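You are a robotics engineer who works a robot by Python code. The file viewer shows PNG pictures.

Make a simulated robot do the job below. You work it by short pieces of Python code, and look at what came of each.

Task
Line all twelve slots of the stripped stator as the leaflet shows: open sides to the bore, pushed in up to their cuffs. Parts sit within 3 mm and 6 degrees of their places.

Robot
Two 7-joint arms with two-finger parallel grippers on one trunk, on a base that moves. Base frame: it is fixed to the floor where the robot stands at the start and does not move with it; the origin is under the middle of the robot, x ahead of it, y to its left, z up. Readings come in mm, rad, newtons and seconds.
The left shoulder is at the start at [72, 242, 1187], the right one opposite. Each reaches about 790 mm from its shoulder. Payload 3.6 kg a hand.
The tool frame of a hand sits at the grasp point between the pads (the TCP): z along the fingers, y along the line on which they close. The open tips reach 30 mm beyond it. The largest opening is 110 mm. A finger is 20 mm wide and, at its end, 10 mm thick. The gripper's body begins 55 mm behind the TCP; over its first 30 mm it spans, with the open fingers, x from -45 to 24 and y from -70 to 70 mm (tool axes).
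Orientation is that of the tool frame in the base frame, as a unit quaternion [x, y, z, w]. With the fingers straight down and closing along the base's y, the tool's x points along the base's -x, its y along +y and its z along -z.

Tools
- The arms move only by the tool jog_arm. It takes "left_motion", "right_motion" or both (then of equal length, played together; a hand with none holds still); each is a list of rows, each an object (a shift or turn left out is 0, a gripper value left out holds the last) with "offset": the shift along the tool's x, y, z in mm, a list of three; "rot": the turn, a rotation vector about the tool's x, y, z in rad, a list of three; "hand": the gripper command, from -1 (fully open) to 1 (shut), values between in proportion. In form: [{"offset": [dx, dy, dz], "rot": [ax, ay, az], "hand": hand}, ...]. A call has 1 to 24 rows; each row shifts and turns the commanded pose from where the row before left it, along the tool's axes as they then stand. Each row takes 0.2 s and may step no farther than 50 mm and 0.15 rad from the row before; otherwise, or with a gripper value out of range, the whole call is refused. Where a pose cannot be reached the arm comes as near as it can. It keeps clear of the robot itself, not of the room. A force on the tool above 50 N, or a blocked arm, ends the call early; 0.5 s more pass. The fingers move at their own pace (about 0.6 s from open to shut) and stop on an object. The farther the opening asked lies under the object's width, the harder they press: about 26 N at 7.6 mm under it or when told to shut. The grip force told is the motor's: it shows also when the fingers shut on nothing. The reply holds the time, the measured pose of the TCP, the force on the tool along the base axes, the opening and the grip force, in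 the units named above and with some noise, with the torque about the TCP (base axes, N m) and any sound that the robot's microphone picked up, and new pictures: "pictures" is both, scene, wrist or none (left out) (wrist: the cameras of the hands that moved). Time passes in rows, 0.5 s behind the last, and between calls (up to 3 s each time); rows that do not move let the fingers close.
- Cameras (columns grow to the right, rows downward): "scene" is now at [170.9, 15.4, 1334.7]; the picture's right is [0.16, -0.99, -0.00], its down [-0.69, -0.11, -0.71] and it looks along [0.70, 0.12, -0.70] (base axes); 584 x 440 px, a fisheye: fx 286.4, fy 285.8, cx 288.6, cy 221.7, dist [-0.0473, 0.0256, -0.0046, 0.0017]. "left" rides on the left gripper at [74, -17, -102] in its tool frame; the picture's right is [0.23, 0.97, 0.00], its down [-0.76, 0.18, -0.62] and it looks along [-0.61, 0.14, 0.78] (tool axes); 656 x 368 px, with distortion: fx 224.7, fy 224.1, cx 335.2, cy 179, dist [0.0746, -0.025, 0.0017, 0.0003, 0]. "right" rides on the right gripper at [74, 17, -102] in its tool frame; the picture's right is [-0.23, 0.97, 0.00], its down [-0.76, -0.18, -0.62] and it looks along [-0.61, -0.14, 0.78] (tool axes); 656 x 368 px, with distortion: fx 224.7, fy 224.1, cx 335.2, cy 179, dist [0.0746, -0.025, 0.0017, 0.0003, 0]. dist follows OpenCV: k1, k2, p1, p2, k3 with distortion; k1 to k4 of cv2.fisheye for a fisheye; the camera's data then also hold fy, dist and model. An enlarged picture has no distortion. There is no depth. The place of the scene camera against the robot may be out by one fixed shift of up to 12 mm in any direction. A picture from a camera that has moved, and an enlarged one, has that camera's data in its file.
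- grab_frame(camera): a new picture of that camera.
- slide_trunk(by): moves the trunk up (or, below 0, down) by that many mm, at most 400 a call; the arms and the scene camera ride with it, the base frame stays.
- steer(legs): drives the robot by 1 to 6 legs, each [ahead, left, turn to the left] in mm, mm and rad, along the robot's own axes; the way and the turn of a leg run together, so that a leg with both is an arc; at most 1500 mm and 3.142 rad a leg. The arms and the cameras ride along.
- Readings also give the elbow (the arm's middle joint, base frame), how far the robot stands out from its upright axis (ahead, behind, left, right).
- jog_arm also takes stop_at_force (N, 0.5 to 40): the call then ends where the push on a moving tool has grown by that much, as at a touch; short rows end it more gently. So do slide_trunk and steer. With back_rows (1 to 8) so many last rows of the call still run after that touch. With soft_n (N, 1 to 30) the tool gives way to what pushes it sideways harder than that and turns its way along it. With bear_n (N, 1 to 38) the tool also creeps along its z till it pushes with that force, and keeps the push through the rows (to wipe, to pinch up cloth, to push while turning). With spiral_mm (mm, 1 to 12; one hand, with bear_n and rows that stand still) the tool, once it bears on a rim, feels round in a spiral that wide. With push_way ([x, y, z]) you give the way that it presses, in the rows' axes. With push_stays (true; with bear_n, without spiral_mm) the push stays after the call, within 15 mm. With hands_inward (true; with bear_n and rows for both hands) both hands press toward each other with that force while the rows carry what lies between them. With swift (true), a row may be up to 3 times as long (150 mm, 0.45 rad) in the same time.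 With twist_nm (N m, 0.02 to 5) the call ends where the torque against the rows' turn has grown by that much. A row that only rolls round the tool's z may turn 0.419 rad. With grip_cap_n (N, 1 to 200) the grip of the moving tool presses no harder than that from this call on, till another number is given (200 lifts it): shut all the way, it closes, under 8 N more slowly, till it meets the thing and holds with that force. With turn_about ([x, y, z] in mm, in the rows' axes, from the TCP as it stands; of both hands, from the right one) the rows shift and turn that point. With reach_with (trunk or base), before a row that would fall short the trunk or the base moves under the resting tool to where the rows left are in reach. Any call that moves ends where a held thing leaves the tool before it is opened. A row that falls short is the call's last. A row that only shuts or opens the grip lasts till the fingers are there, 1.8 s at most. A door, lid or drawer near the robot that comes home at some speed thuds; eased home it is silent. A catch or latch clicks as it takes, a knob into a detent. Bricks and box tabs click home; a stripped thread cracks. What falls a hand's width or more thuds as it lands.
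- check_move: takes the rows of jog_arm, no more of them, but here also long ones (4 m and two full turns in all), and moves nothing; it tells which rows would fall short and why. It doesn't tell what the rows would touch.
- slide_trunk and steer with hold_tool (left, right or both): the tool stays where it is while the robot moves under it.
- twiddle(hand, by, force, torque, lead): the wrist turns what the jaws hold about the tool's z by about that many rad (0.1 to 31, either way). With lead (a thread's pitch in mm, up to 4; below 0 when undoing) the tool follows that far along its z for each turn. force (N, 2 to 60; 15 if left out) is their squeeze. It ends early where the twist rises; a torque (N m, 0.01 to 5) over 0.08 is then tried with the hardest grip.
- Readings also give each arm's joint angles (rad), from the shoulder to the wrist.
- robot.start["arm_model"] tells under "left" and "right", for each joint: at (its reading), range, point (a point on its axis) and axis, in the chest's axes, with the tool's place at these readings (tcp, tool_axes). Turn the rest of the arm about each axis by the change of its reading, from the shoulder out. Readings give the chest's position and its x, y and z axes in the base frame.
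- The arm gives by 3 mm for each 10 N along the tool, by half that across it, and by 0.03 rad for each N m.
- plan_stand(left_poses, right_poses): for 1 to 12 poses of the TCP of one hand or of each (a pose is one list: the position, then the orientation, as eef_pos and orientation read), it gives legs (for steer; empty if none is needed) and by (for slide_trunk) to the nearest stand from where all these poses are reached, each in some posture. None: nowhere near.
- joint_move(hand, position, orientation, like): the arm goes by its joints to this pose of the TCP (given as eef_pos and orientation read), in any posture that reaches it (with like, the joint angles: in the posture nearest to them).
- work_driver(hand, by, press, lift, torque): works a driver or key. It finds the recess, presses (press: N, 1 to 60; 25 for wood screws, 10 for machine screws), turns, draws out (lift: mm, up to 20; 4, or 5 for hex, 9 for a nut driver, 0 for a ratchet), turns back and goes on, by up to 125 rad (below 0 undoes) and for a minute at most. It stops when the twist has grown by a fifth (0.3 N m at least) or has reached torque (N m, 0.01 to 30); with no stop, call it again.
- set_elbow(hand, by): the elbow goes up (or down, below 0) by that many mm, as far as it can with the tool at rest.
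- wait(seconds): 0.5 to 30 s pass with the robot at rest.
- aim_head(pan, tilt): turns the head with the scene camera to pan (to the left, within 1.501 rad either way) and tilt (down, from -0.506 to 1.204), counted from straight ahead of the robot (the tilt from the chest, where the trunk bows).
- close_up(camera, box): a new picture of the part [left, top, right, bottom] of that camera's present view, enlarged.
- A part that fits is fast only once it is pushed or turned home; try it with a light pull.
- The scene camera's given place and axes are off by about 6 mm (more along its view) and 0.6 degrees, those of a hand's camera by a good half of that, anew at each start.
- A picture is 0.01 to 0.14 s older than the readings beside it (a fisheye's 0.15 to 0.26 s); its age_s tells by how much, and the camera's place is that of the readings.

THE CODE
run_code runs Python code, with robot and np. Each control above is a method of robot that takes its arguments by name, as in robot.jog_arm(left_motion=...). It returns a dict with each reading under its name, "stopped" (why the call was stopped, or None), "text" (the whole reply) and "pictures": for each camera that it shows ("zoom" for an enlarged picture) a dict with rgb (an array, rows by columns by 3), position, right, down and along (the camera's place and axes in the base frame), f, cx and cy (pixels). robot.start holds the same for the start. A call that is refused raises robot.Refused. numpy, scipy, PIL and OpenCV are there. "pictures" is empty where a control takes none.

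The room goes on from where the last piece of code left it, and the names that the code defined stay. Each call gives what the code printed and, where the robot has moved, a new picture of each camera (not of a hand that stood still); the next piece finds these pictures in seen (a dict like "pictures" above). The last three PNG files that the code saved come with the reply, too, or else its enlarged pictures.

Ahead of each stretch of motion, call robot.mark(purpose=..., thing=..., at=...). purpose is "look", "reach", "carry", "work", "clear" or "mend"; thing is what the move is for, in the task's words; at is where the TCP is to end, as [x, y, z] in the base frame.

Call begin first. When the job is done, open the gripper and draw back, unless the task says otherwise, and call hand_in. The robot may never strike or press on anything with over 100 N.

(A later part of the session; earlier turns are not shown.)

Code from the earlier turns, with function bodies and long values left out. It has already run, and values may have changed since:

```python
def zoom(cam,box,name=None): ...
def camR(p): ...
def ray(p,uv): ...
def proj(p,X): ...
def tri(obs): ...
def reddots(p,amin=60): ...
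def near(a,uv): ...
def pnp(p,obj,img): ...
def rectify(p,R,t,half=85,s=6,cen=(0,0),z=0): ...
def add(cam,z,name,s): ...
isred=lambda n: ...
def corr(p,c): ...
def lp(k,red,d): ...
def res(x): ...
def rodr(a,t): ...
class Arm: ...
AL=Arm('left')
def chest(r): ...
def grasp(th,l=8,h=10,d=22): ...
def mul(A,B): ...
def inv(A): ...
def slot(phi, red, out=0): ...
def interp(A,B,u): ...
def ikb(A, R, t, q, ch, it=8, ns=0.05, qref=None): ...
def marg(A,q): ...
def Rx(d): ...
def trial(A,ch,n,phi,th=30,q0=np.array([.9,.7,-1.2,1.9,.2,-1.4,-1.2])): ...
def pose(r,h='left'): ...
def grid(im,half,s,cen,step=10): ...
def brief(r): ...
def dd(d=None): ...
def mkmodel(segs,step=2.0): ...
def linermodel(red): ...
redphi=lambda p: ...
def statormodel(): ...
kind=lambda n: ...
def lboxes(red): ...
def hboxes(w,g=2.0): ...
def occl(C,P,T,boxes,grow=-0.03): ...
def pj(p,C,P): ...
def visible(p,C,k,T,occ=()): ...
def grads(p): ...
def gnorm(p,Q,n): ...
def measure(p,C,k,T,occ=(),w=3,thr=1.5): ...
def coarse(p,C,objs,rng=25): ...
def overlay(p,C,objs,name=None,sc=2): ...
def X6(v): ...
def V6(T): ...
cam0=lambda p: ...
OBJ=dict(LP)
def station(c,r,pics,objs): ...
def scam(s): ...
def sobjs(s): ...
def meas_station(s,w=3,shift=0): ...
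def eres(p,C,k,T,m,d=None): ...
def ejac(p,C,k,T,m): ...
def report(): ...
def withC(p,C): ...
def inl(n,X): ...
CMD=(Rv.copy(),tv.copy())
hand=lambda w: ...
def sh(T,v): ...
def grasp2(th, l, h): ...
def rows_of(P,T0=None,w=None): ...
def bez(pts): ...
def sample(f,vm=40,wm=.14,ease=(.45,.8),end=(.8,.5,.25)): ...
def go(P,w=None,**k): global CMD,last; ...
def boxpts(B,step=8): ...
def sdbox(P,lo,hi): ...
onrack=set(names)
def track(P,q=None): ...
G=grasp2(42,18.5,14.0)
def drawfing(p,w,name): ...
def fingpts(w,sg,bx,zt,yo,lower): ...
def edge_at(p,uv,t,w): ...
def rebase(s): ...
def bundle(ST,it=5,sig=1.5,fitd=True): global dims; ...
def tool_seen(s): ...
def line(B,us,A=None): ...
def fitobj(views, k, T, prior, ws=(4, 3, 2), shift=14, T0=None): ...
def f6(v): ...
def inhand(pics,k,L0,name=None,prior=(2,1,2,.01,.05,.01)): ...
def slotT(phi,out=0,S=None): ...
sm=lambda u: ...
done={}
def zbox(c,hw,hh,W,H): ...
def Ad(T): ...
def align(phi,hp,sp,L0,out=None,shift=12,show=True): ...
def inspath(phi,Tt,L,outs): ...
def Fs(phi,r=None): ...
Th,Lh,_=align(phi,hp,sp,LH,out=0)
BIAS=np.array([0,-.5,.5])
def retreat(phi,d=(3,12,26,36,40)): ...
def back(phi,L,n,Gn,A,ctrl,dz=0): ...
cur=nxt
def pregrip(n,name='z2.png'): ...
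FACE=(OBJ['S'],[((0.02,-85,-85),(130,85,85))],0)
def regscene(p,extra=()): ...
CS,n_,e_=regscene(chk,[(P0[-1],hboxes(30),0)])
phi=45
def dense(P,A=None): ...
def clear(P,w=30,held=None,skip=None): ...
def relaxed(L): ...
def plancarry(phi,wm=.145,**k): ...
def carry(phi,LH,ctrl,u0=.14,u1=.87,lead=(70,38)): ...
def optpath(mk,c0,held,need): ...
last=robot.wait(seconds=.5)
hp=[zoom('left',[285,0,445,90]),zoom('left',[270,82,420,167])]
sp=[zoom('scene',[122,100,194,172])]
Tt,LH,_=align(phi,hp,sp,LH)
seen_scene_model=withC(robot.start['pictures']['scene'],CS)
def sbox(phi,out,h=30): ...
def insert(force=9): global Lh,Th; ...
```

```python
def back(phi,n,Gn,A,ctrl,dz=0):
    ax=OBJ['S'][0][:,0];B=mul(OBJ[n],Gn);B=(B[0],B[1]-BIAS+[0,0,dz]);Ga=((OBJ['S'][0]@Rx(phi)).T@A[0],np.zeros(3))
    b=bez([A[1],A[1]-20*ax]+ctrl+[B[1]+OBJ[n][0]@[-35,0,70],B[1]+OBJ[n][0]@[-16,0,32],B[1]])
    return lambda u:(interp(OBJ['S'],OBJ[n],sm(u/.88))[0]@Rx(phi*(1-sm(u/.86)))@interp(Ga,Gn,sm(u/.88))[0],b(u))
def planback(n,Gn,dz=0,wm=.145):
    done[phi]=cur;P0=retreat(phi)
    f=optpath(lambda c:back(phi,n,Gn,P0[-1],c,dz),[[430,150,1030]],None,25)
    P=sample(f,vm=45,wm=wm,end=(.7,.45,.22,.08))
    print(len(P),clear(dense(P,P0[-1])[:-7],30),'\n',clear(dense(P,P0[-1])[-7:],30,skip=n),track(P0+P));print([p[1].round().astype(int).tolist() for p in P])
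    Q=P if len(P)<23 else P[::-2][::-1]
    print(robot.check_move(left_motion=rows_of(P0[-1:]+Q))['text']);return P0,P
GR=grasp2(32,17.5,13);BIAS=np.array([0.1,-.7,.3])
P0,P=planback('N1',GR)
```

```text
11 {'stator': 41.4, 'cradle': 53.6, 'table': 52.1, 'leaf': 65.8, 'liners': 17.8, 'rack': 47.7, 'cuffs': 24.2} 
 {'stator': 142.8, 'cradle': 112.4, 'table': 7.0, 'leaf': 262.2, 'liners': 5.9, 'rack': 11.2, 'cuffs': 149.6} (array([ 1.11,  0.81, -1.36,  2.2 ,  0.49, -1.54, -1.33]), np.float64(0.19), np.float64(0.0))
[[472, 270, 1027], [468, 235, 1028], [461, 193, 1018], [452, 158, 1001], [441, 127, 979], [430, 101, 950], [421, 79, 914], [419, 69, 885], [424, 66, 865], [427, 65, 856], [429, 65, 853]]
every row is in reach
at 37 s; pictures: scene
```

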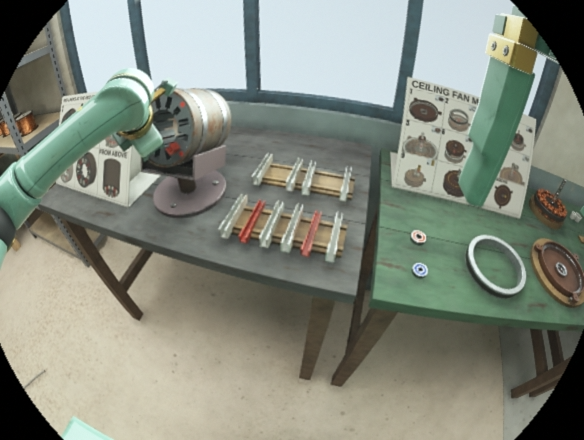

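```python
col=lambda n:"red" if isred(n) else "white"
def seated(name='z1.png'):
    global CS
    p=zoom('scene',[122,88,202,170]);ex=[(CMD,hboxes(30)+[((-55,-55,-260),(55,55,-115)),((30,-37,-135),(97,3,-90))],0)];CS,n,e=regscene(p,ex);ob=[];o={}
    for ph in done:
        occ=[FACE]+ex+[(slotT(q),lboxes(redphi(q)),.8) for q in done if q!=ph];k='R' if redphi(ph) else 'W'
        L,m,e2,sd=fitobj([(p,CS,occ)],k,slotT(ph),(3,.3,.3,.02,.005,.005),shift=0,ws=(3,2));v=V6(mul(inv(slotT(ph)),L));o[ph]=(round(float(-v[0]),1),m,e2);ob.append((k,slotT(ph),occ))
    print('stator fit',n,e,'cuff gaps',o);overlay(p,CS,ob,name,1.5)
def leave_and_reach(n,Gn,wrel=28,**k):
    global cur,G
    robot.mark(purpose="clear",thing=col(cur)+" liner",at=P0[-1][1].tolist())
    r=go([CMD]+P0,w=wrel)
    if r['stopped']: return
    cur=n;G=Gn;robot.mark(purpose="reach",thing=col(n)+" liner",at=P[-1][1].tolist())
    for i in range(0,len(P),24):
        r=go(P[i:i+24],w=28,**k)
        if r['stopped']: return
    seated();return pregrip(n)
L=leave_and_reach('N1',GR)
```

```text
t 38.6 stop None pos [478.8, 287.8, 1021.1] F [-0.3, 0.1, 0.7] T [0.0, -0.03, -0.02] w 28.5 0.0 q [1.546, 1.028, -1.096, 1.955, 1.487, -2.145, -2.278] chest [-28.7, -90.4, 1110.7]
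   err [-0.4  0.2  0.6] [-3.5  0.5 -1.5] []
t 41.1 stop None pos [428.3, 63.5, 852.8] F [0.5, 0.8, -0.2] T [-0.03, -0.02, -0.03] w 28.5 0.0 q [1.023, 0.789, -1.262, 2.201, 0.483, -1.546, -1.4] chest [-28.8, -90.4, 1111.0]
   err [-0.5  1.5 -0.4] [-0.4 -0.3  1.7] []
stator fit 293 0.02 cuff gaps {-45: (0.2, 59, 0.21), 45: (0.2, 67, 0.23)}
liner vs plan [-0.21  0.59 -0.35] [-0.15 -0.21  0.02]deg 149 0.26 sd [0.18 0.05 0.3 ] [0.14 0.1  0.03]deg
at 41 s; pictures: scene, left, z1.png, z2.png
```

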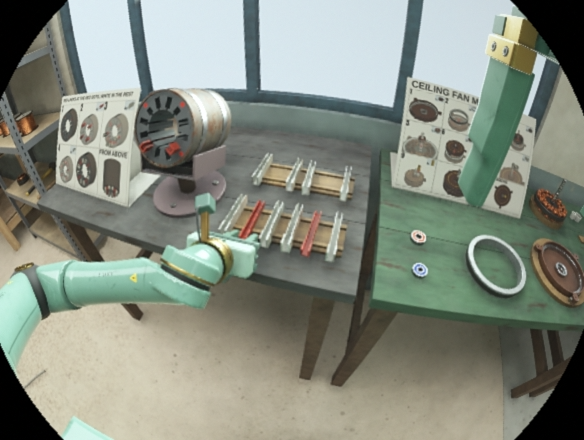

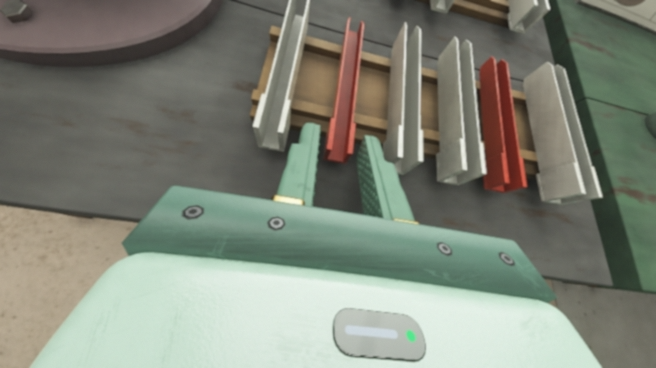

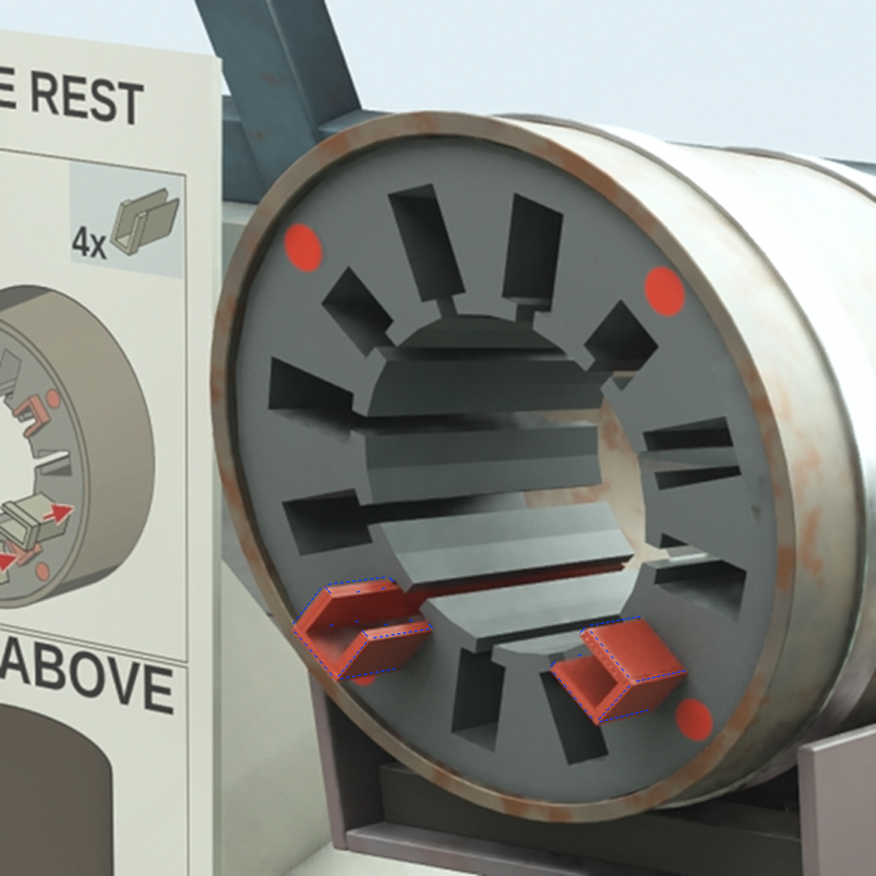

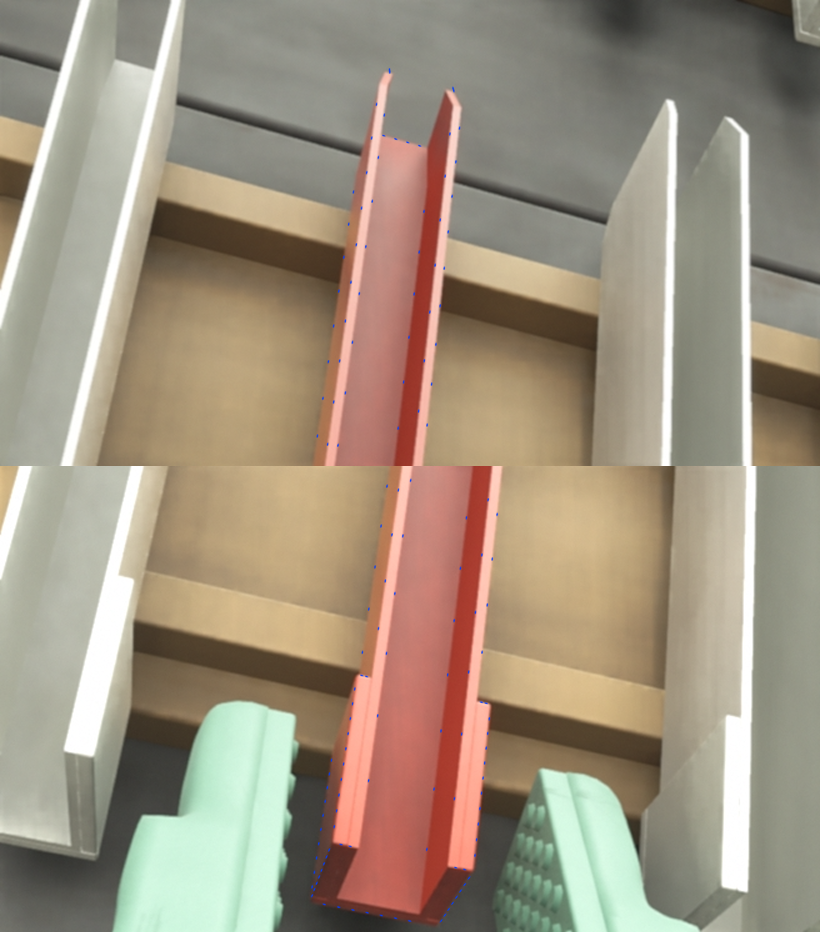

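```python
BIAS=np.array([0.2,-1.6,.4])
def grip():
    global LH
    r=go([CMD],w=0);LH=relaxed(pregrip(cur,None));onrack.discard(cur)
grip();phi=-135
P=plancarry(phi);print(clear([mul(slotT(phi,0),inv(LH))],16))
```

```text
t 41.8 stop None pos [428.2, 63.5, 852.8] F [0.5, 0.6, 0.1] T [-0.01, -0.02, 0.0] w 15.3 25.7 q [1.021, 0.789, -1.262, 2.201, 0.483, -1.546, -1.4] chest [-28.8, -90.4, 1111.0]
   err [-0.6  1.5 -0.5] [-0.4 -0.3  1.7] []
liner vs plan [ 0.18 -0.39  0.09] [-0.14 -0.46  0.71]deg 108 0.26 sd [0.21 0.09 0.37] [0.16 0.12 0.05]deg
21 {'stator': 31.8, 'cradle': 45.9, 'table': 41.5, 'leaf': 132.8, 'liners': 12.1, 'rack': 33.1, 'cuffs': 48.3} 51.4 (array([ 2.59,  1.62, -2.44,  2.19, -0.88, -0.17,  1.73]), np.float64(0.02), np.float64(0.0))
[[428, 66, 873], [423, 75, 903], [418, 85, 921], [414, 94, 935], [409, 103, 947], [405, 111, 959], [400, 120, 971], [396, 129, 982], [392, 138, 994], [388, 148, 1005], [384, 157, 1017], [381, 167, 1028], [379, 176, 1040], [377, 186, 1051], [376, 196, 1062], [377, 206, 1073], [380, 216, 1083], [387, 227, 1093], [404, 237, 1099], [423, 238, 1095], [431, 238, 1092]]
every row is in reach
{'stator': 0.5, 'cradle': 69.0, 'table': 134.3, 'leaf': 53.1, 'liners': 176.5, 'rack': 188.6, 'cuffs': 32.7}
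at 42 s; pictures: scene, left, 119_zoom.png, 120_zoom.png
```

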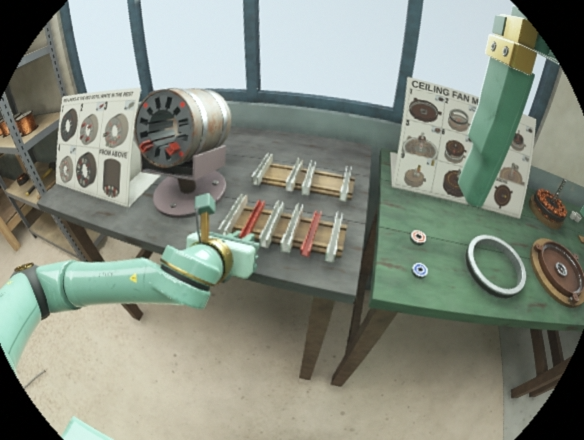

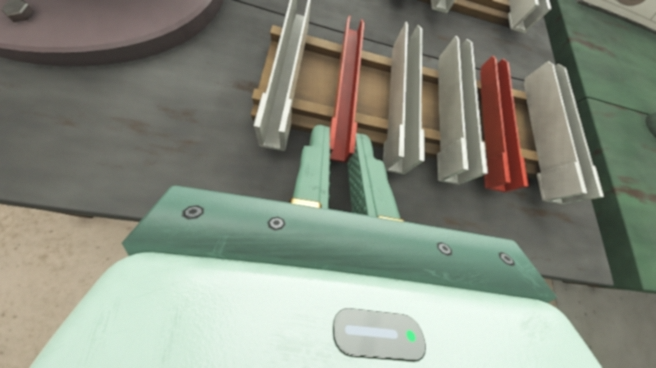

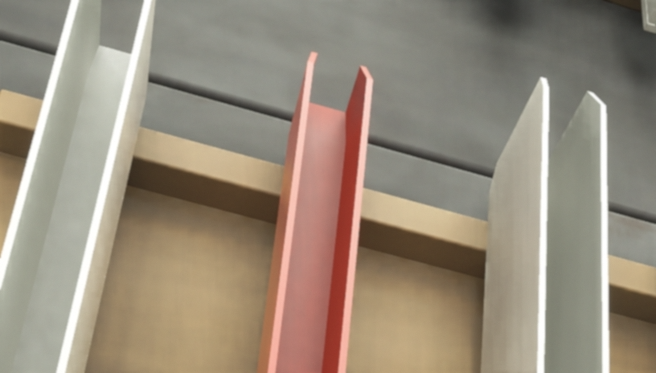

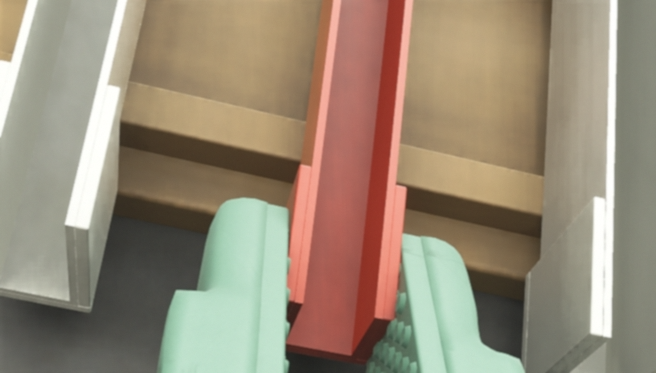

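```python
def trace(P,q=None,ns=.0,pr=2):
    q=np.array(last['left_joint angles']) if q is None else q;ch=chest(last)
    for i,T in enumerate(dense(P)):
        q,e,Pp=ikb(AL,*T,q,ch,ns=ns)
        if pr and (i%(2*pr)==1 or i==2*len(P)-1): print(i//2,q.round(2),round(e,1),Pp[3].round(),Pp[5].round())
    return q
ins=[mul(slotT(phi,o),inv(LH)) for o in (75,50,25,0)]
trace(P+ins)
P2=plancarry(phi,u0=.14,u1=.7);trace(P2+ins);
```

```text
0 [ 1.05  0.8  -1.23  2.24  0.55 -1.59 -1.4 ] 0.0 [171. 356. 953.] [268.  83. 973.]
2 [ 1.08  0.94 -1.11  2.35  0.71 -1.48 -1.36] 0.0 [154. 388. 982.] [ 261.  121. 1021.]
4 [ 1.06  1.1  -1.    2.39  0.8  -1.19 -1.3 ] 0.0 [ 121.  418. 1009.] [ 258.  165. 1043.]
6 [ 1.01  1.26 -0.91  2.4   0.87 -0.88 -1.23] 0.0 [  86.  441. 1036.] [ 254.  206. 1056.]
8 [ 0.96  1.4  -0.85  2.38  0.91 -0.57 -1.14] 0.0 [  53.  455. 1065.] [ 248.  241. 1064.]
10 [ 0.89  1.54 -0.81  2.37  0.86 -0.28 -0.95] 0.0 [  26.  462. 1094.] [ 241.  271. 1068.]
12 [ 1.16  1.63 -1.1   2.36  0.23 -0.07 -0.16] 0.0 [   3.  464. 1114.] [ 233.  294. 1070.]
14 [ 2.06  1.7  -1.95  2.35 -0.12 -0.02  0.4 ] 0.0 [ -19.  464. 1093.] [ 225.  310. 1073.]
16 [ 2.36  1.76 -2.19  2.35 -0.02 -0.05  0.56] 0.0 [ -32.  462. 1073.] [ 220.  319. 1078.]
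18 [ 2.61  1.75 -2.38  2.28  0.05 -0.1   0.73] 0.0 [ -18.  462. 1067.] [ 237.  327. 1087.]
20 [ 2.67  1.62 -2.52  2.19 -0.86 -0.16  1.7 ] 0.0 [   9.  464. 1093.] [ 265.  328. 1080.]
22 [ 2.52  1.37 -2.53  2.03 -1.17 -0.41  2.23] 0.0 [  65.  454. 1141.] [ 311.  323. 1063.]
24 [ 2.36  1.18 -2.48  1.85 -1.19 -0.56  2.43] 0.0 [ 117.  433. 1160.] [ 357.  317. 1046.]
22 {'stator': 31.4, 'cradle': 48.1, 'table': 40.4, 'leaf': 135.3, 'liners': 12.6, 'rack': 32.0, 'cuffs': 47.0} 51.0 (array([ 0.05,  1.37,  0.2 ,  2.19,  0.6 , -0.12,  0.14]), np.float64(0.11), np.float64(0.0))
[[428, 66, 873], [422, 73, 901], [418, 80, 915], [415, 86, 924], [412, 92, 933], [408, 98, 942], [405, 104, 950], [402, 111, 958], [399, 117, 966], [395, 124, 974], [392, 131, 982], [389, 139, 991], [386, 146, 1000], [383, 154, 1009], [380, 163, 1019], [377, 173, 1030], [375, 183, 1042], [374, 198, 1058], [381, 224, 1087], [404, 238, 1099], [423, 239, 1095], [431, 238, 1092]]
every row is in reach
0 [ 1.05  0.8  -1.23  2.24  0.55 -1.59 -1.4 ] 0.0 [171. 356. 952.] [267.  83. 973.]
2 [ 1.07  0.92 -1.13  2.34  0.68 -1.47 -1.35] 0.0 [155. 384. 977.] [ 261.  117. 1014.]
4 [ 1.02  1.06 -1.03  2.37  0.7  -1.18 -1.27] 0.0 [126. 411. 996.] [ 258.  156. 1026.]
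6 [ 0.95  1.18 -0.94  2.37  0.69 -0.87 -1.17] 0.0 [  95.  431. 1013.] [ 256.  191. 1029.]
8 [ 0.84  1.29 -0.84  2.36  0.63 -0.58 -1.02] 0.0 [  68.  445. 1029.] [ 252.  221. 1027.]
10 [ 0.62  1.36 -0.65  2.35  0.45 -0.34 -0.73] 0.0 [  44.  452. 1039.] [ 246.  246. 1022.]
12 [ 0.23  1.33 -0.24  2.35  0.28 -0.19 -0.43] 0.0 [  19.  453. 1027.] [ 238.  264. 1016.]
14 [-0.02  1.23  0.05  2.36  0.32 -0.12 -0.3 ] 0.0 [ -7. 446. 999.] [ 227.  276. 1014.]
16 [-0.12  1.12  0.22  2.39  0.44 -0.13 -0.18] 0.0 [-27. 435. 975.] [ 216.  285. 1020.]
18 [-0.3   1.22  0.54  2.37  0.67 -0.17  0.  ] 0.0 [ -35.  449. 1013.] [ 215.  314. 1068.]
20 [-0.08  1.37  0.34  2.22  0.67 -0.12  0.08] 0.0 [   0.  459. 1047.] [ 256.  329. 1083.]
22 [ 0.38  1.35 -0.14  2.11  0.61 -0.11  0.09] 0.0 [  30.  454. 1038.] [ 287.  325. 1072.]
24 [ 0.82  1.26 -0.6   1.95  0.64 -0.08 -0.  ] 0.0 [  73.  443. 1028.] [ 334.  320. 1054.]
25 [ 0.97  1.21 -0.75  1.85  0.65 -0.04 -0.04] 0.0 [  94.  436. 1026.] [ 357.  317. 1046.]
at 42 s; pictures: scene
```

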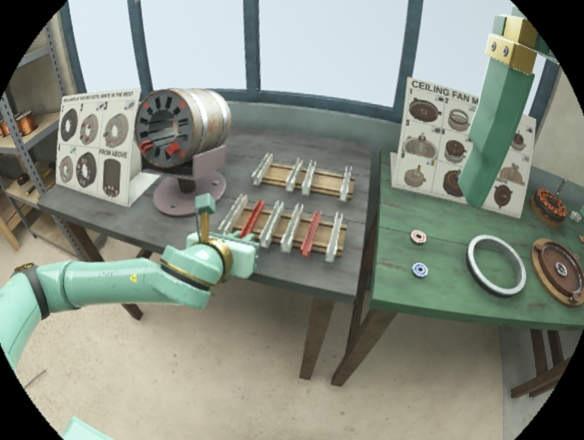

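```python
P3=plancarry(phi,u0=.14,u1=.58);trace(P3+ins);
```

```text
23 {'stator': 32.2, 'cradle': 56.8, 'table': 40.6, 'leaf': 135.0, 'liners': 12.4, 'rack': 32.6, 'cuffs': 50.8} 52.0 (array([ 0.06,  1.36,  0.2 ,  2.19,  0.65, -0.12,  0.09]), np.float64(0.11), np.float64(0.0))
[[427, 66, 872], [419, 74, 902], [414, 80, 915], [411, 84, 925], [408, 89, 933], [405, 94, 940], [402, 99, 948], [400, 103, 955], [397, 108, 962], [395, 113, 968], [393, 118, 975], [391, 124, 982], [389, 130, 989], [387, 136, 997], [385, 142, 1005], [383, 149, 1013], [381, 158, 1023], [379, 168, 1035], [377, 192, 1060], [383, 222, 1090], [405, 238, 1100], [423, 239, 1095], [431, 238, 1092]]
every row is in reach
0 [ 1.05  0.8  -1.23  2.24  0.55 -1.59 -1.4 ] 0.0 [171. 356. 952.] [267.  84. 973.]
2 [ 1.07  0.92 -1.13  2.36  0.67 -1.5  -1.34] 0.0 [155. 384. 976.] [ 256.  115. 1014.]
4 [ 1.01  1.05 -1.03  2.39  0.68 -1.2  -1.26] 0.0 [126. 410. 993.] [ 253.  151. 1024.]
6 [ 0.93  1.16 -0.94  2.39  0.64 -0.9  -1.15] 0.0 [  97.  429. 1008.] [ 251.  184. 1025.]
8 [ 0.81  1.25 -0.84  2.38  0.54 -0.62 -0.99] 0.0 [  72.  441. 1018.] [ 249.  211. 1019.]
10 [ 0.59  1.29 -0.64  2.36  0.37 -0.38 -0.73] 0.0 [  50.  446. 1018.] [ 245.  232. 1010.]
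12 [ 0.3   1.23 -0.34  2.34  0.25 -0.23 -0.52] 0.0 [ 26. 442. 995.] [ 240.  247. 1000.]
14 [ 0.12  1.11 -0.12  2.34  0.27 -0.14 -0.42] 0.0 [  3. 429. 963.] [233. 256. 992.]
16 [ 0.03  0.99  0.01  2.36  0.35 -0.12 -0.31] 0.0 [-15. 412. 933.] [225. 260. 990.]
18 [-0.06  1.    0.23  2.4   0.53 -0.2  -0.13] 0.0 [-28. 417. 941.] [ 214.  281. 1024.]
20 [-0.3   1.34  0.58  2.28  0.79 -0.14 -0.02] 0.0 [ -17.  458. 1045.] [ 238.  328. 1087.]
22 [ 0.06  1.36  0.2   2.19  0.69 -0.12  0.05] 0.0 [   8.  458. 1043.] [ 265.  328. 1080.]
24 [ 0.63  1.3  -0.39  2.03  0.67 -0.1   0.  ] 0.0 [  52.  449. 1031.] [ 311.  323. 1063.]
26 [ 0.97  1.2  -0.75  1.85  0.7  -0.05 -0.09] 0.0 [  94.  435. 1025.] [ 357.  317. 1046.]
at 42 s; pictures: scene
```

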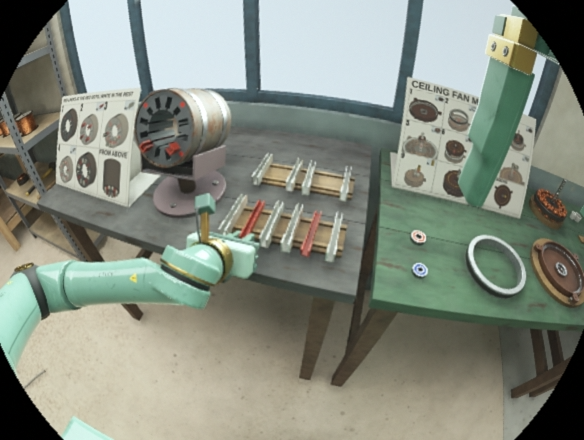

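```python
print(robot.check_move(left_motion=rows_of(P2[1::2]+ins[-1:]+P2[::-2]))['text'])
def look():
    global Tt,LH,hp,sp
    hp=[zoom('left',[280,0,440,90]),zoom('left',[270,82,420,167])];sp=[zoom('scene',sbox(phi,25,36))]
    Tt,LH,_=align(phi,hp,sp,LH)
def docarry(P,**k):
    robot.mark(purpose="carry",thing=col(cur)+" liner",at=P[-1][1].tolist());P=P+[P[-1]]
    for i in range(0,len(P),24):
        r=go(P[i:i+24],**k)
        if r['stopped']: return
    look()
docarry(P2)
```

```text
every row is in reach
t 46.6 stop None pos [431.2, 236.4, 1092.8] F [0.1, -0.7, 0.2] T [0.0, 0.0, 0.04] w 15.3 26.1 q [0.051, 1.365, 0.208, 2.197, 0.632, -0.131, 0.113] chest [-28.8, -90.4, 1110.9]
   err [-1.1 -0.7  0.4] [1.8 1.3 1.7] []
[('hS', 66, 0.18), ('hL', 48, 0.35), ('hL', 43, 0.42), ('sS', 189, 0.21), ('sL', 60, 0.23)]
tip error [-0.74  1.47  0.86] [ 0.11 -0.19  0.4 ]deg sd [0.14 0.07 0.09] [0.2  0.11 0.1 ]deg
tool vs cmd [-0.35 -0.52 -0.38] [0.12 0.04 0.18]deg world [-0.62 -0.37 -0.12] | in hand [-0.03 -0.32  0.65] [-0.25 -0.31  0.64]deg
at 47 s; pictures: scene, left, z1.png, z2.png
```

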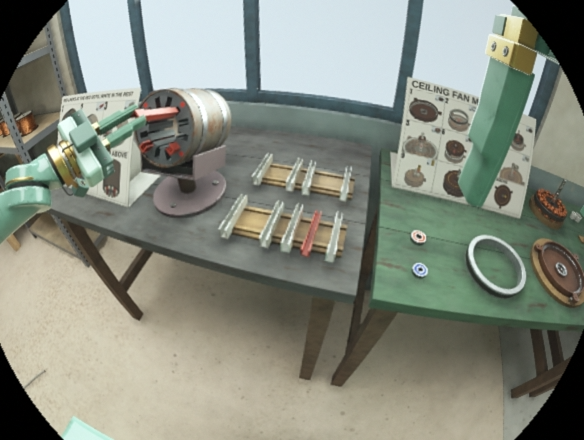

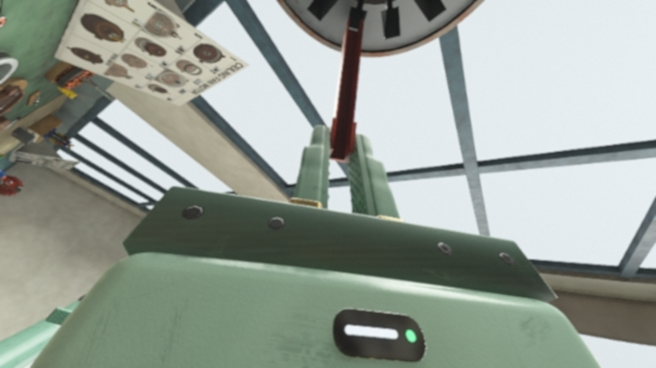

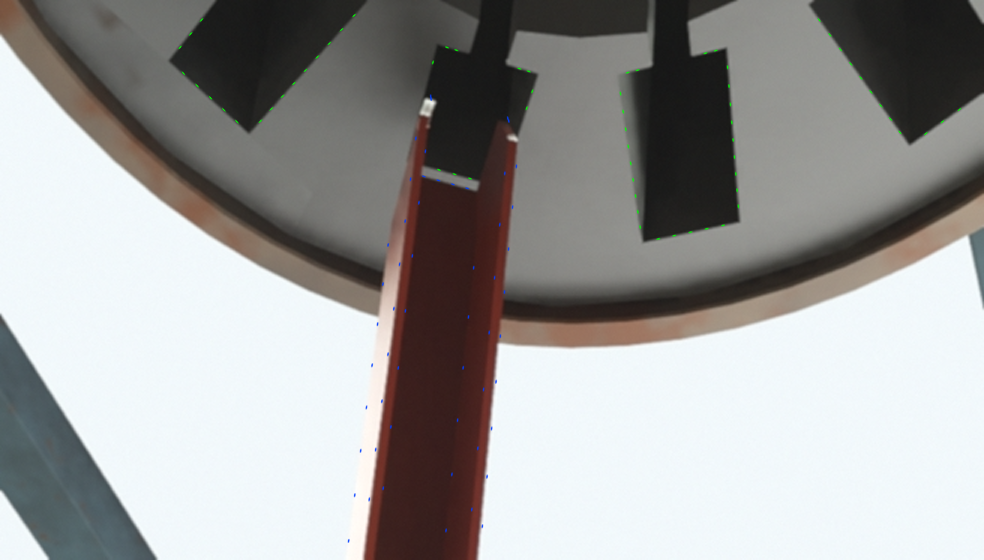

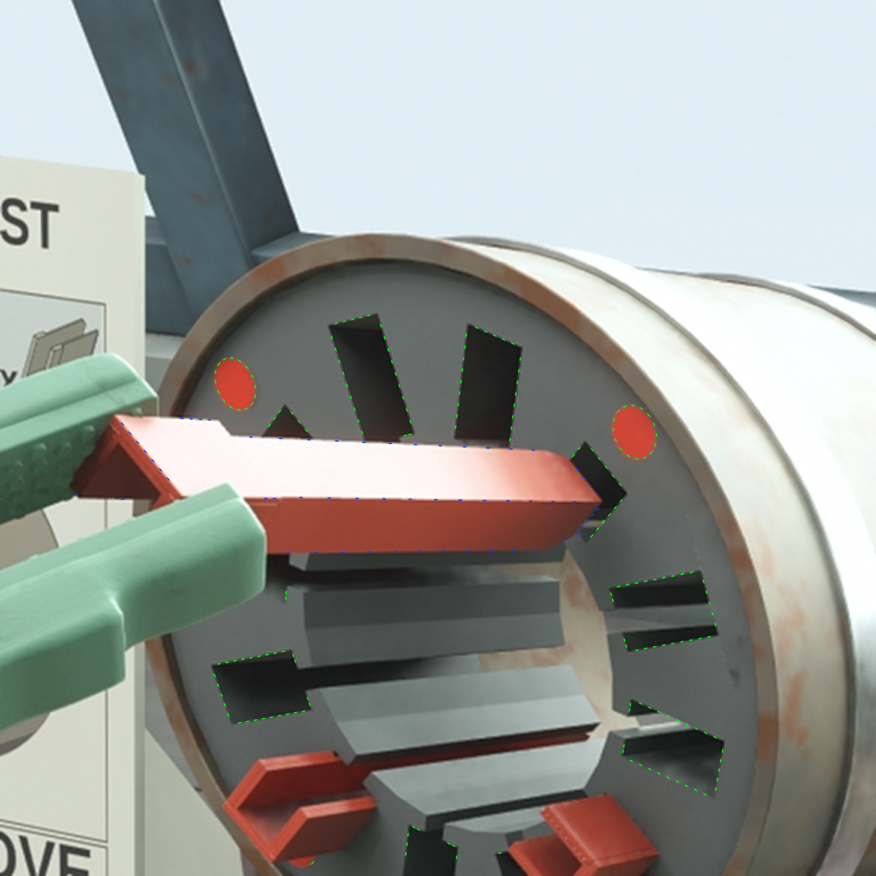

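```python
def relaxed(L):
    v=V6(mul(G,L));v[5]=np.radians(.45);v[4]+=np.radians(.15);return mul(inv(G),X6(v))
insert()
```

```text
t 51.9 stop None pos [524.2, 228.9, 1060.0] F [-4.8, 1.4, 0.6] T [0.01, 0.0, 0.0] w 15.3 26.6 q [0.946, 1.197, -0.724, 1.855, 0.637, -0.045, -0.038] chest [-28.5, -89.3, 1110.6]
   err [-0.9  1.5 -2.3] [-1.8 -2.8 -1.8] []
slot-frame force (array([-4.8,  0.2,  1.4]), array([ 0.01, -0.  , -0.  ])) [-3.8 -0.2  1.3]
[('hS', 69, 0.2), ('hS', 32, 0.06), ('hS', 76, 0.25), ('hL', 23, 0.28), ('sS', 115, 0.25), ('sL', 16, 0.2)]
tip error [ 0.1  -0.08  0.06] [-0.24  0.06 -0.13]deg sd [0.08 0.65 0.74] [0.25 0.37 0.37]deg
tool vs cmd [-0.4  -0.79 -1.72] [-0.1  -0.15 -0.04]deg world [-1.9   0.05 -0.36] | in hand [ 0.28 -0.33  0.2 ] [-0.19 -0.44  0.59]deg
at 52 s; pictures: scene, left, z1.png, z2.png
```

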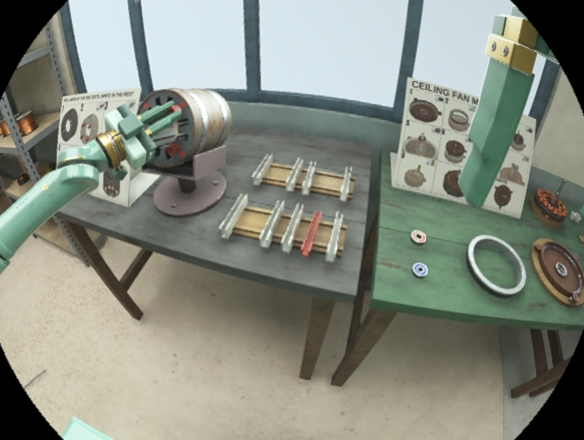

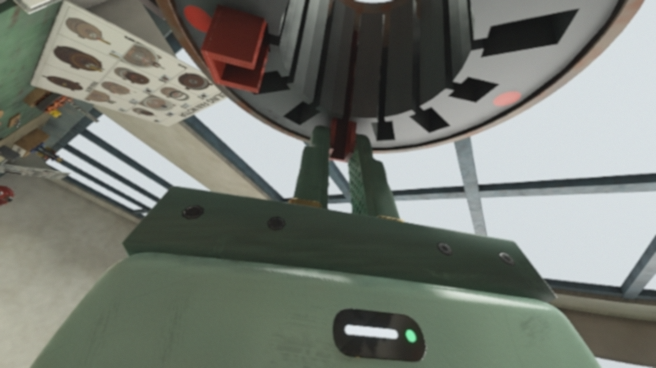

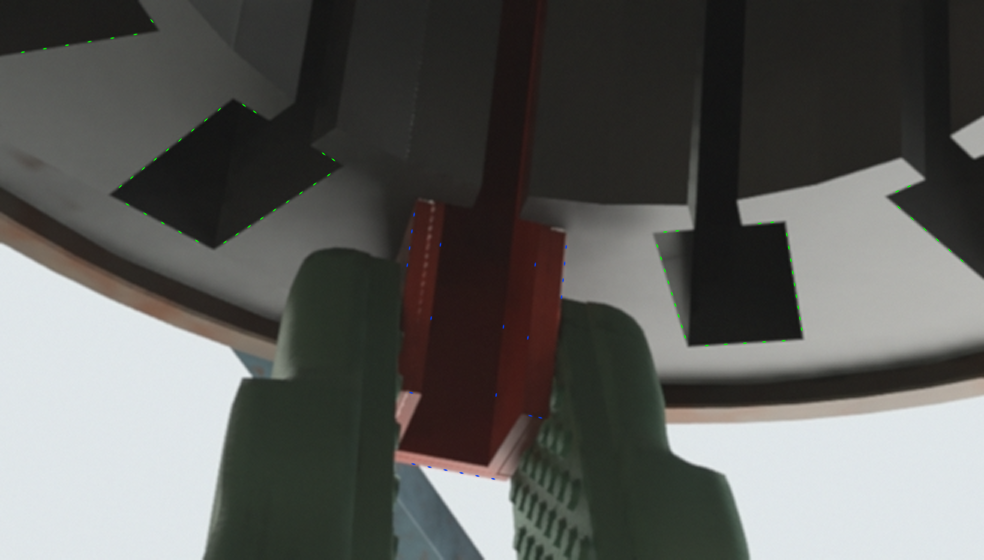

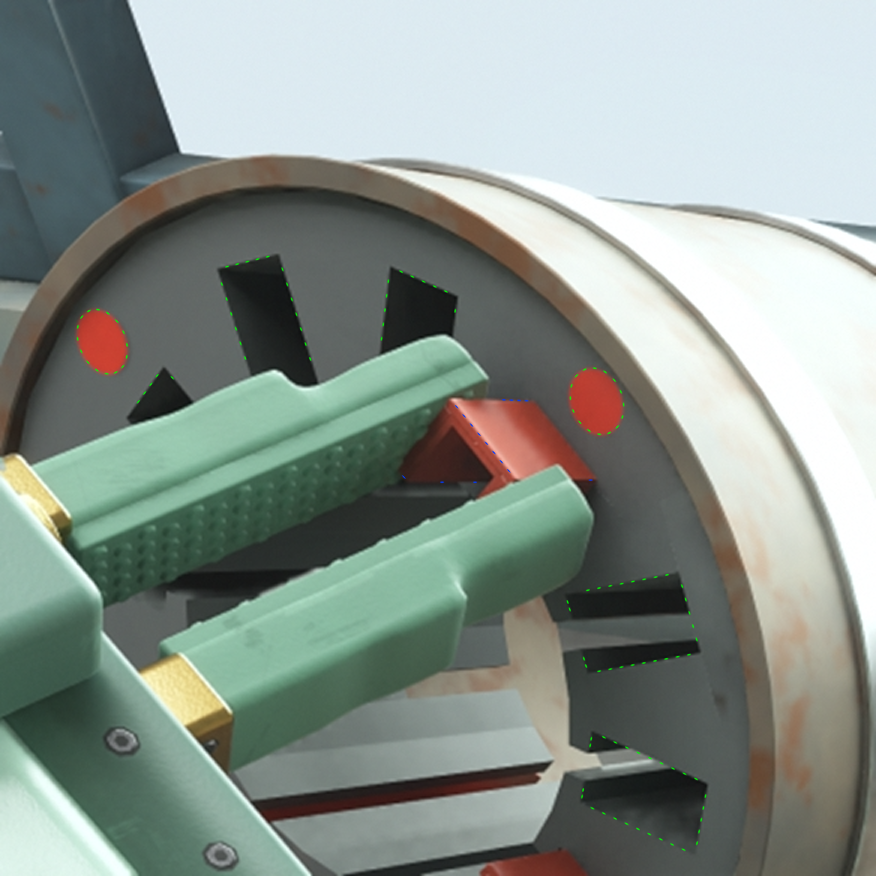

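```python
def back(phi,n,Gn,A,ctrl,dz=0,u0=0,u1=.86):
    ax=OBJ['S'][0][:,0];B=mul(OBJ[n],Gn);B=(B[0],B[1]-BIAS+[0,0,dz]);Ga=((OBJ['S'][0]@Rx(phi)).T@A[0],np.zeros(3))
    b=bez([A[1],A[1]-20*ax]+ctrl+[B[1]+OBJ[n][0]@[-35,0,70],B[1]+OBJ[n][0]@[-16,0,32],B[1]])
    return lambda u:(interp(OBJ['S'],OBJ[n],sm(u/.88))[0]@Rx(phi*(1-sm((u-u0)/(u1-u0))))@interp(Ga,Gn,sm(u/.88))[0],b(u))
def track(P,q=None):
    q=np.array(last['left_joint angles']) if q is None else q;ch=chest(last);mm=9;em=0;dm=0
    for T in dense(P): q0=q;q,e,_=ikb(AL,*T,q,ch,ns=0);mm=min(mm,marg(AL,q));em=max(em,e);dm=max(dm,np.abs(q-q0).max())
    return q.round(2),'margin %.2f err %.1f step %.2f'%(mm,em,2*dm)
def planback(n,Gn,dz=0,wm=.145,**k):
    done[phi]=cur;P0=retreat(phi)
    f=optpath(lambda c:back(phi,n,Gn,P0[-1],c,dz,**k),[[430,150,1030]],None,25)
    P=sample(f,vm=45,wm=wm,end=(.7,.45,.22,.08))
    print(len(P),clear(dense(P,P0[-1])[:-7],30),'\n',clear(dense(P,P0[-1])[-7:],28,skip=n),track(P0+P));print([p[1].round().astype(int).tolist() for p in P])
    Q=P if len(P)<23 else P[::-2][::-1]
    print(robot.check_move(left_motion=rows_of(P0[-1:]+Q))['text']);return P0,P
P0,P=planback('N4',GR,u0=.15);qq=trace(P0+P)
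```

```text
22 {'stator': 41.6, 'cradle': 89.7, 'table': 47.5, 'leaf': 75.4, 'liners': 11.4, 'rack': 42.5, 'cuffs': 24.4} 
 {'stator': 220.8, 'cradle': 203.4, 'table': 6.9, 'leaf': 377.0, 'liners': 1.8, 'rack': 10.1, 'cuffs': 236.5} (array([ 1.43,  0.42, -1.73,  2.06,  0.68, -1.82, -0.92]), 'margin 0.23 err 0.0 step 0.14')
[[483, 215, 1079], [479, 180, 1083], [474, 145, 1079], [470, 121, 1073], [466, 102, 1066], [461, 85, 1057], [457, 69, 1048], [452, 55, 1039], [447, 42, 1028], [443, 30, 1017], [438, 19, 1006], [433, 8, 994], [429, -2, 982], [424, -11, 969], [420, -19, 955], [416, -28, 941], [412, -35, 925], [409, -43, 906], [408, -50, 884], [411, -53, 865], [415, -54, 856], [417, -54, 853]]
every row is in reach
0 [ 0.94  1.2  -0.72  1.86  0.64 -0.06 -0.04] 0.0 [  93.  436. 1022.] [ 356.  317. 1046.]
2 [ 0.81  1.24 -0.58  1.95  0.63 -0.09 -0.  ] 0.0 [  75.  443. 1024.] [ 335.  319. 1054.]
4 [ 0.72  1.27 -0.48  2.    0.63 -0.1   0.02] 0.0 [  63.  446. 1026.] [ 322.  321. 1058.]
6 [ 0.7   1.11 -0.41  2.11  0.58 -0.31  0.05] 0.0 [ 82. 427. 987.] [ 314.  272. 1063.]
8 [ 0.9   1.09 -0.65  2.16  0.56 -0.39 -0.13] 0.0 [108. 421. 996.] [ 314.  229. 1066.]
10 [ 1.1   1.09 -0.88  2.19  0.63 -0.47 -0.35] 0.0 [ 128.  419. 1015.] [ 312.  202. 1069.]
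12 [ 1.25  1.06 -1.06  2.22  0.7  -0.6  -0.55] 0.0 [ 148.  412. 1028.] [ 308.  175. 1072.]
14 [ 1.36  0.99 -1.19  2.25  0.76 -0.8  -0.71] 0.0 [ 170.  399. 1034.] [ 301.  144. 1073.]
16 [ 1.43  0.9  -1.29  2.27  0.78 -1.03 -0.81] 0.0 [ 194.  380. 1037.] [ 291.  109. 1070.]
18 [ 1.48  0.79 -1.4   2.28  0.8  -1.29 -0.87] 0.0 [ 220.  353. 1036.] [ 279.   71. 1060.]
20 [ 1.5   0.65 -1.51  2.27  0.81 -1.57 -0.9 ] 0.0 [ 245.  319. 1031.] [ 265.   30. 1042.]
22 [ 1.49  0.5  -1.62  2.2   0.82 -1.84 -0.91] 0.0 [ 264.  277. 1018.] [ 252.  -12. 1008.]
24 [ 1.44  0.43 -1.71  2.1   0.72 -1.86 -0.91] 0.0 [266. 256. 999.] [252. -31. 966.]
26 [ 1.43  0.42 -1.73  2.06  0.68 -1.82 -0.92] 0.0 [266. 254. 996.] [257. -32. 953.]
at 52 s; pictures: scene
```

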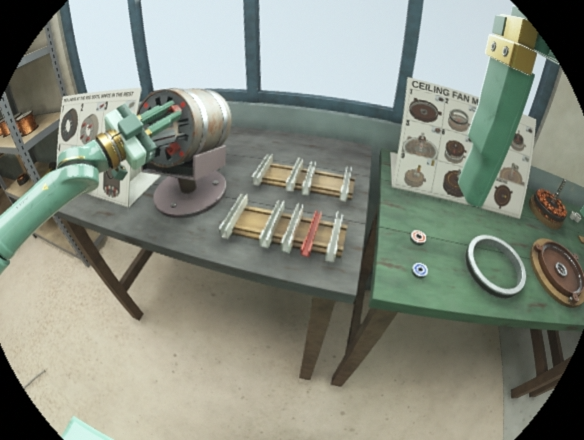

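```python
def back(phi,n,Gn,A,ctrl,dz=0,u0=0,u1=.8):
    ax=OBJ['S'][0][:,0];B=mul(OBJ[n],Gn);B=(B[0],B[1]-BIAS+[0,0,dz]);Ga=((OBJ['S'][0]@Rx(phi)).T@A[0],np.zeros(3))
    b=bez([A[1],A[1]-20*ax]+ctrl+[B[1]+OBJ[n][0]@v for v in ([-25,0,110],[-22,0,75],[-16,0,45],[-8,0,20],[0,0,0])])
    return lambda u:(interp(OBJ['S'],OBJ[n],sm(u/.8))[0]@Rx(phi*(1-sm((u-u0)/(u1-u0))))@interp(Ga,Gn,sm(u/.8))[0],b(u))
WO=25
def planback(n,Gn,dz=0,wm=.145,**k):
    done[phi]=cur;P0=retreat(phi)
    f=optpath(lambda c:back(phi,n,Gn,P0[-1],c,dz,**k),[[430,130,1030]],None,25)
    P=sample(f,vm=45,wm=wm,end=(.7,.45,.22,.08));Dn=[(a,b+BIAS) for a,b in dense(P,P0[-1])]
    print(len(P),clear(Dn[:-7],WO),'\n',clear(Dn[-7:],WO),track(P0+P));print([p[1].round().astype(int).tolist() for p in P])
    Q=P if len(P)<23 else P[::-2][::-1]
    print(robot.check_move(left_motion=rows_of(P0[-1:]+Q))['text']);return P0,P
def leave_and_reach(n,Gn,wrel=WO,**k):
    global cur,G
    robot.mark(purpose="clear",thing=col(cur)+" liner",at=P0[-1][1].tolist())
    r=go([CMD]+P0,w=wrel)
    if r['stopped']: return
    cur=n;G=Gn;robot.mark(purpose="reach",thing=col(n)+" liner",at=P[-1][1].tolist())
    for i in range(0,len(P),24):
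        r=go(P[i:i+24],w=WO,**k)
        if r['stopped']: return
    seated();return pregrip(n)
P0,P=planback('N4',GR,u0=.25)
```

```text
24 {'stator': 40.6, 'cradle': 78.8, 'table': 44.1, 'leaf': 76.6, 'liners': 9.9, 'rack': 40.8, 'cuffs': 23.2} 
 {'stator': 224.3, 'cradle': 204.6, 'table': 7.3, 'leaf': 380.6, 'liners': 3.7, 'rack': 10.0, 'cuffs': 240.3} (array([ 1.28,  0.43, -1.58,  2.06,  0.62, -1.83, -1.05]), 'margin 0.22 err 0.0 step 0.17')
[[481, 216, 1069], [474, 185, 1056], [465, 146, 1039], [454, 108, 1021], [445, 80, 1007], [439, 61, 996], [433, 45, 987], [429, 32, 979], [425, 20, 972], [421, 10, 965], [418, 1, 958], [415, -7, 951], [413, -15, 945], [411, -21, 939], [409, -27, 933], [407, -32, 927], [406, -37, 921], [405, -41, 914], [405, -45, 907], [405, -49, 898], [407, -52, 884], [412, -54, 865], [415, -54, 856], [417, -54, 853]]
every row is in reach
at 52 s; pictures: scene
```

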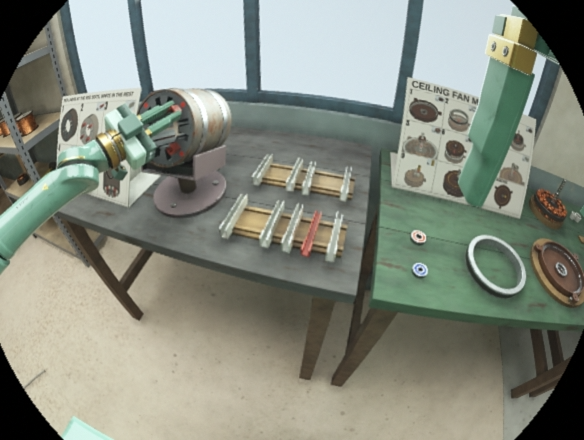

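```python
P0,P=planback('N4',GR,u0=.16,u1=.7)
L=leave_and_reach('N4',GR)
```

```text
23 {'stator': 40.7, 'cradle': 69.5, 'table': 51.1, 'leaf': 75.9, 'liners': 15.5, 'rack': 47.0, 'cuffs': 23.2} 
 {'stator': 224.3, 'cradle': 204.6, 'table': 7.3, 'leaf': 380.6, 'liners': 3.7, 'rack': 10.0, 'cuffs': 240.2} (array([ 1.39,  0.43, -1.69,  2.06,  0.66, -1.82, -0.96]), 'margin 0.21 err 0.0 step 0.15')
[[479, 219, 1063], [471, 190, 1045], [460, 154, 1025], [453, 129, 1012], [448, 110, 1003], [443, 93, 995], [438, 78, 988], [434, 64, 981], [430, 52, 975], [426, 40, 969], [423, 29, 964], [420, 18, 958], [417, 9, 953], [414, -1, 947], [412, -9, 942], [409, -18, 936], [407, -26, 929], [405, -33, 922], [404, -42, 911], [407, -52, 884], [412, -54, 865], [415, -54, 856], [417, -54, 853]]
every row is in reach
t 54.1 stop None pos [490.1, 230.9, 1072.4] F [0.7, 0.9, -0.1] T [-0.02, -0.02, 0.02] w 25.1 0.1 q [0.707, 1.269, -0.469, 1.995, 0.623, -0.094, 0.024] chest [-28.7, -90.5, 1111.2]
   err [0.  0.2 1.4] [-3.  -1.2 -3.7] []
t 59.2 stop None pos [416.3, -55.7, 851.5] F [-0.8, -0.4, 0.4] T [-0.01, 0.01, 0.01] w 25.1 0.0 q [1.372, 0.428, -1.674, 2.065, 0.658, -1.829, -0.97] chest [-28.7, -90.7, 1111.2]
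   err [-1.3  1.5  0.7] [ 1.4 -1.2  1. ] []
stator fit 267 0.23 cuff gaps {-45: (0.3, 59, 0.24), 45: (0.2, 67, 0.08), -135: (0.1, 60, 0.24)}
liner vs plan [-0.05 -0.4   0.58] [-0.16 -0.19 -0.1 ]deg 148 0.25 sd [0.17 0.05 0.29] [0.14 0.1  0.03]deg
at 59 s; pictures: scene, left, z1.png, z2.png
```

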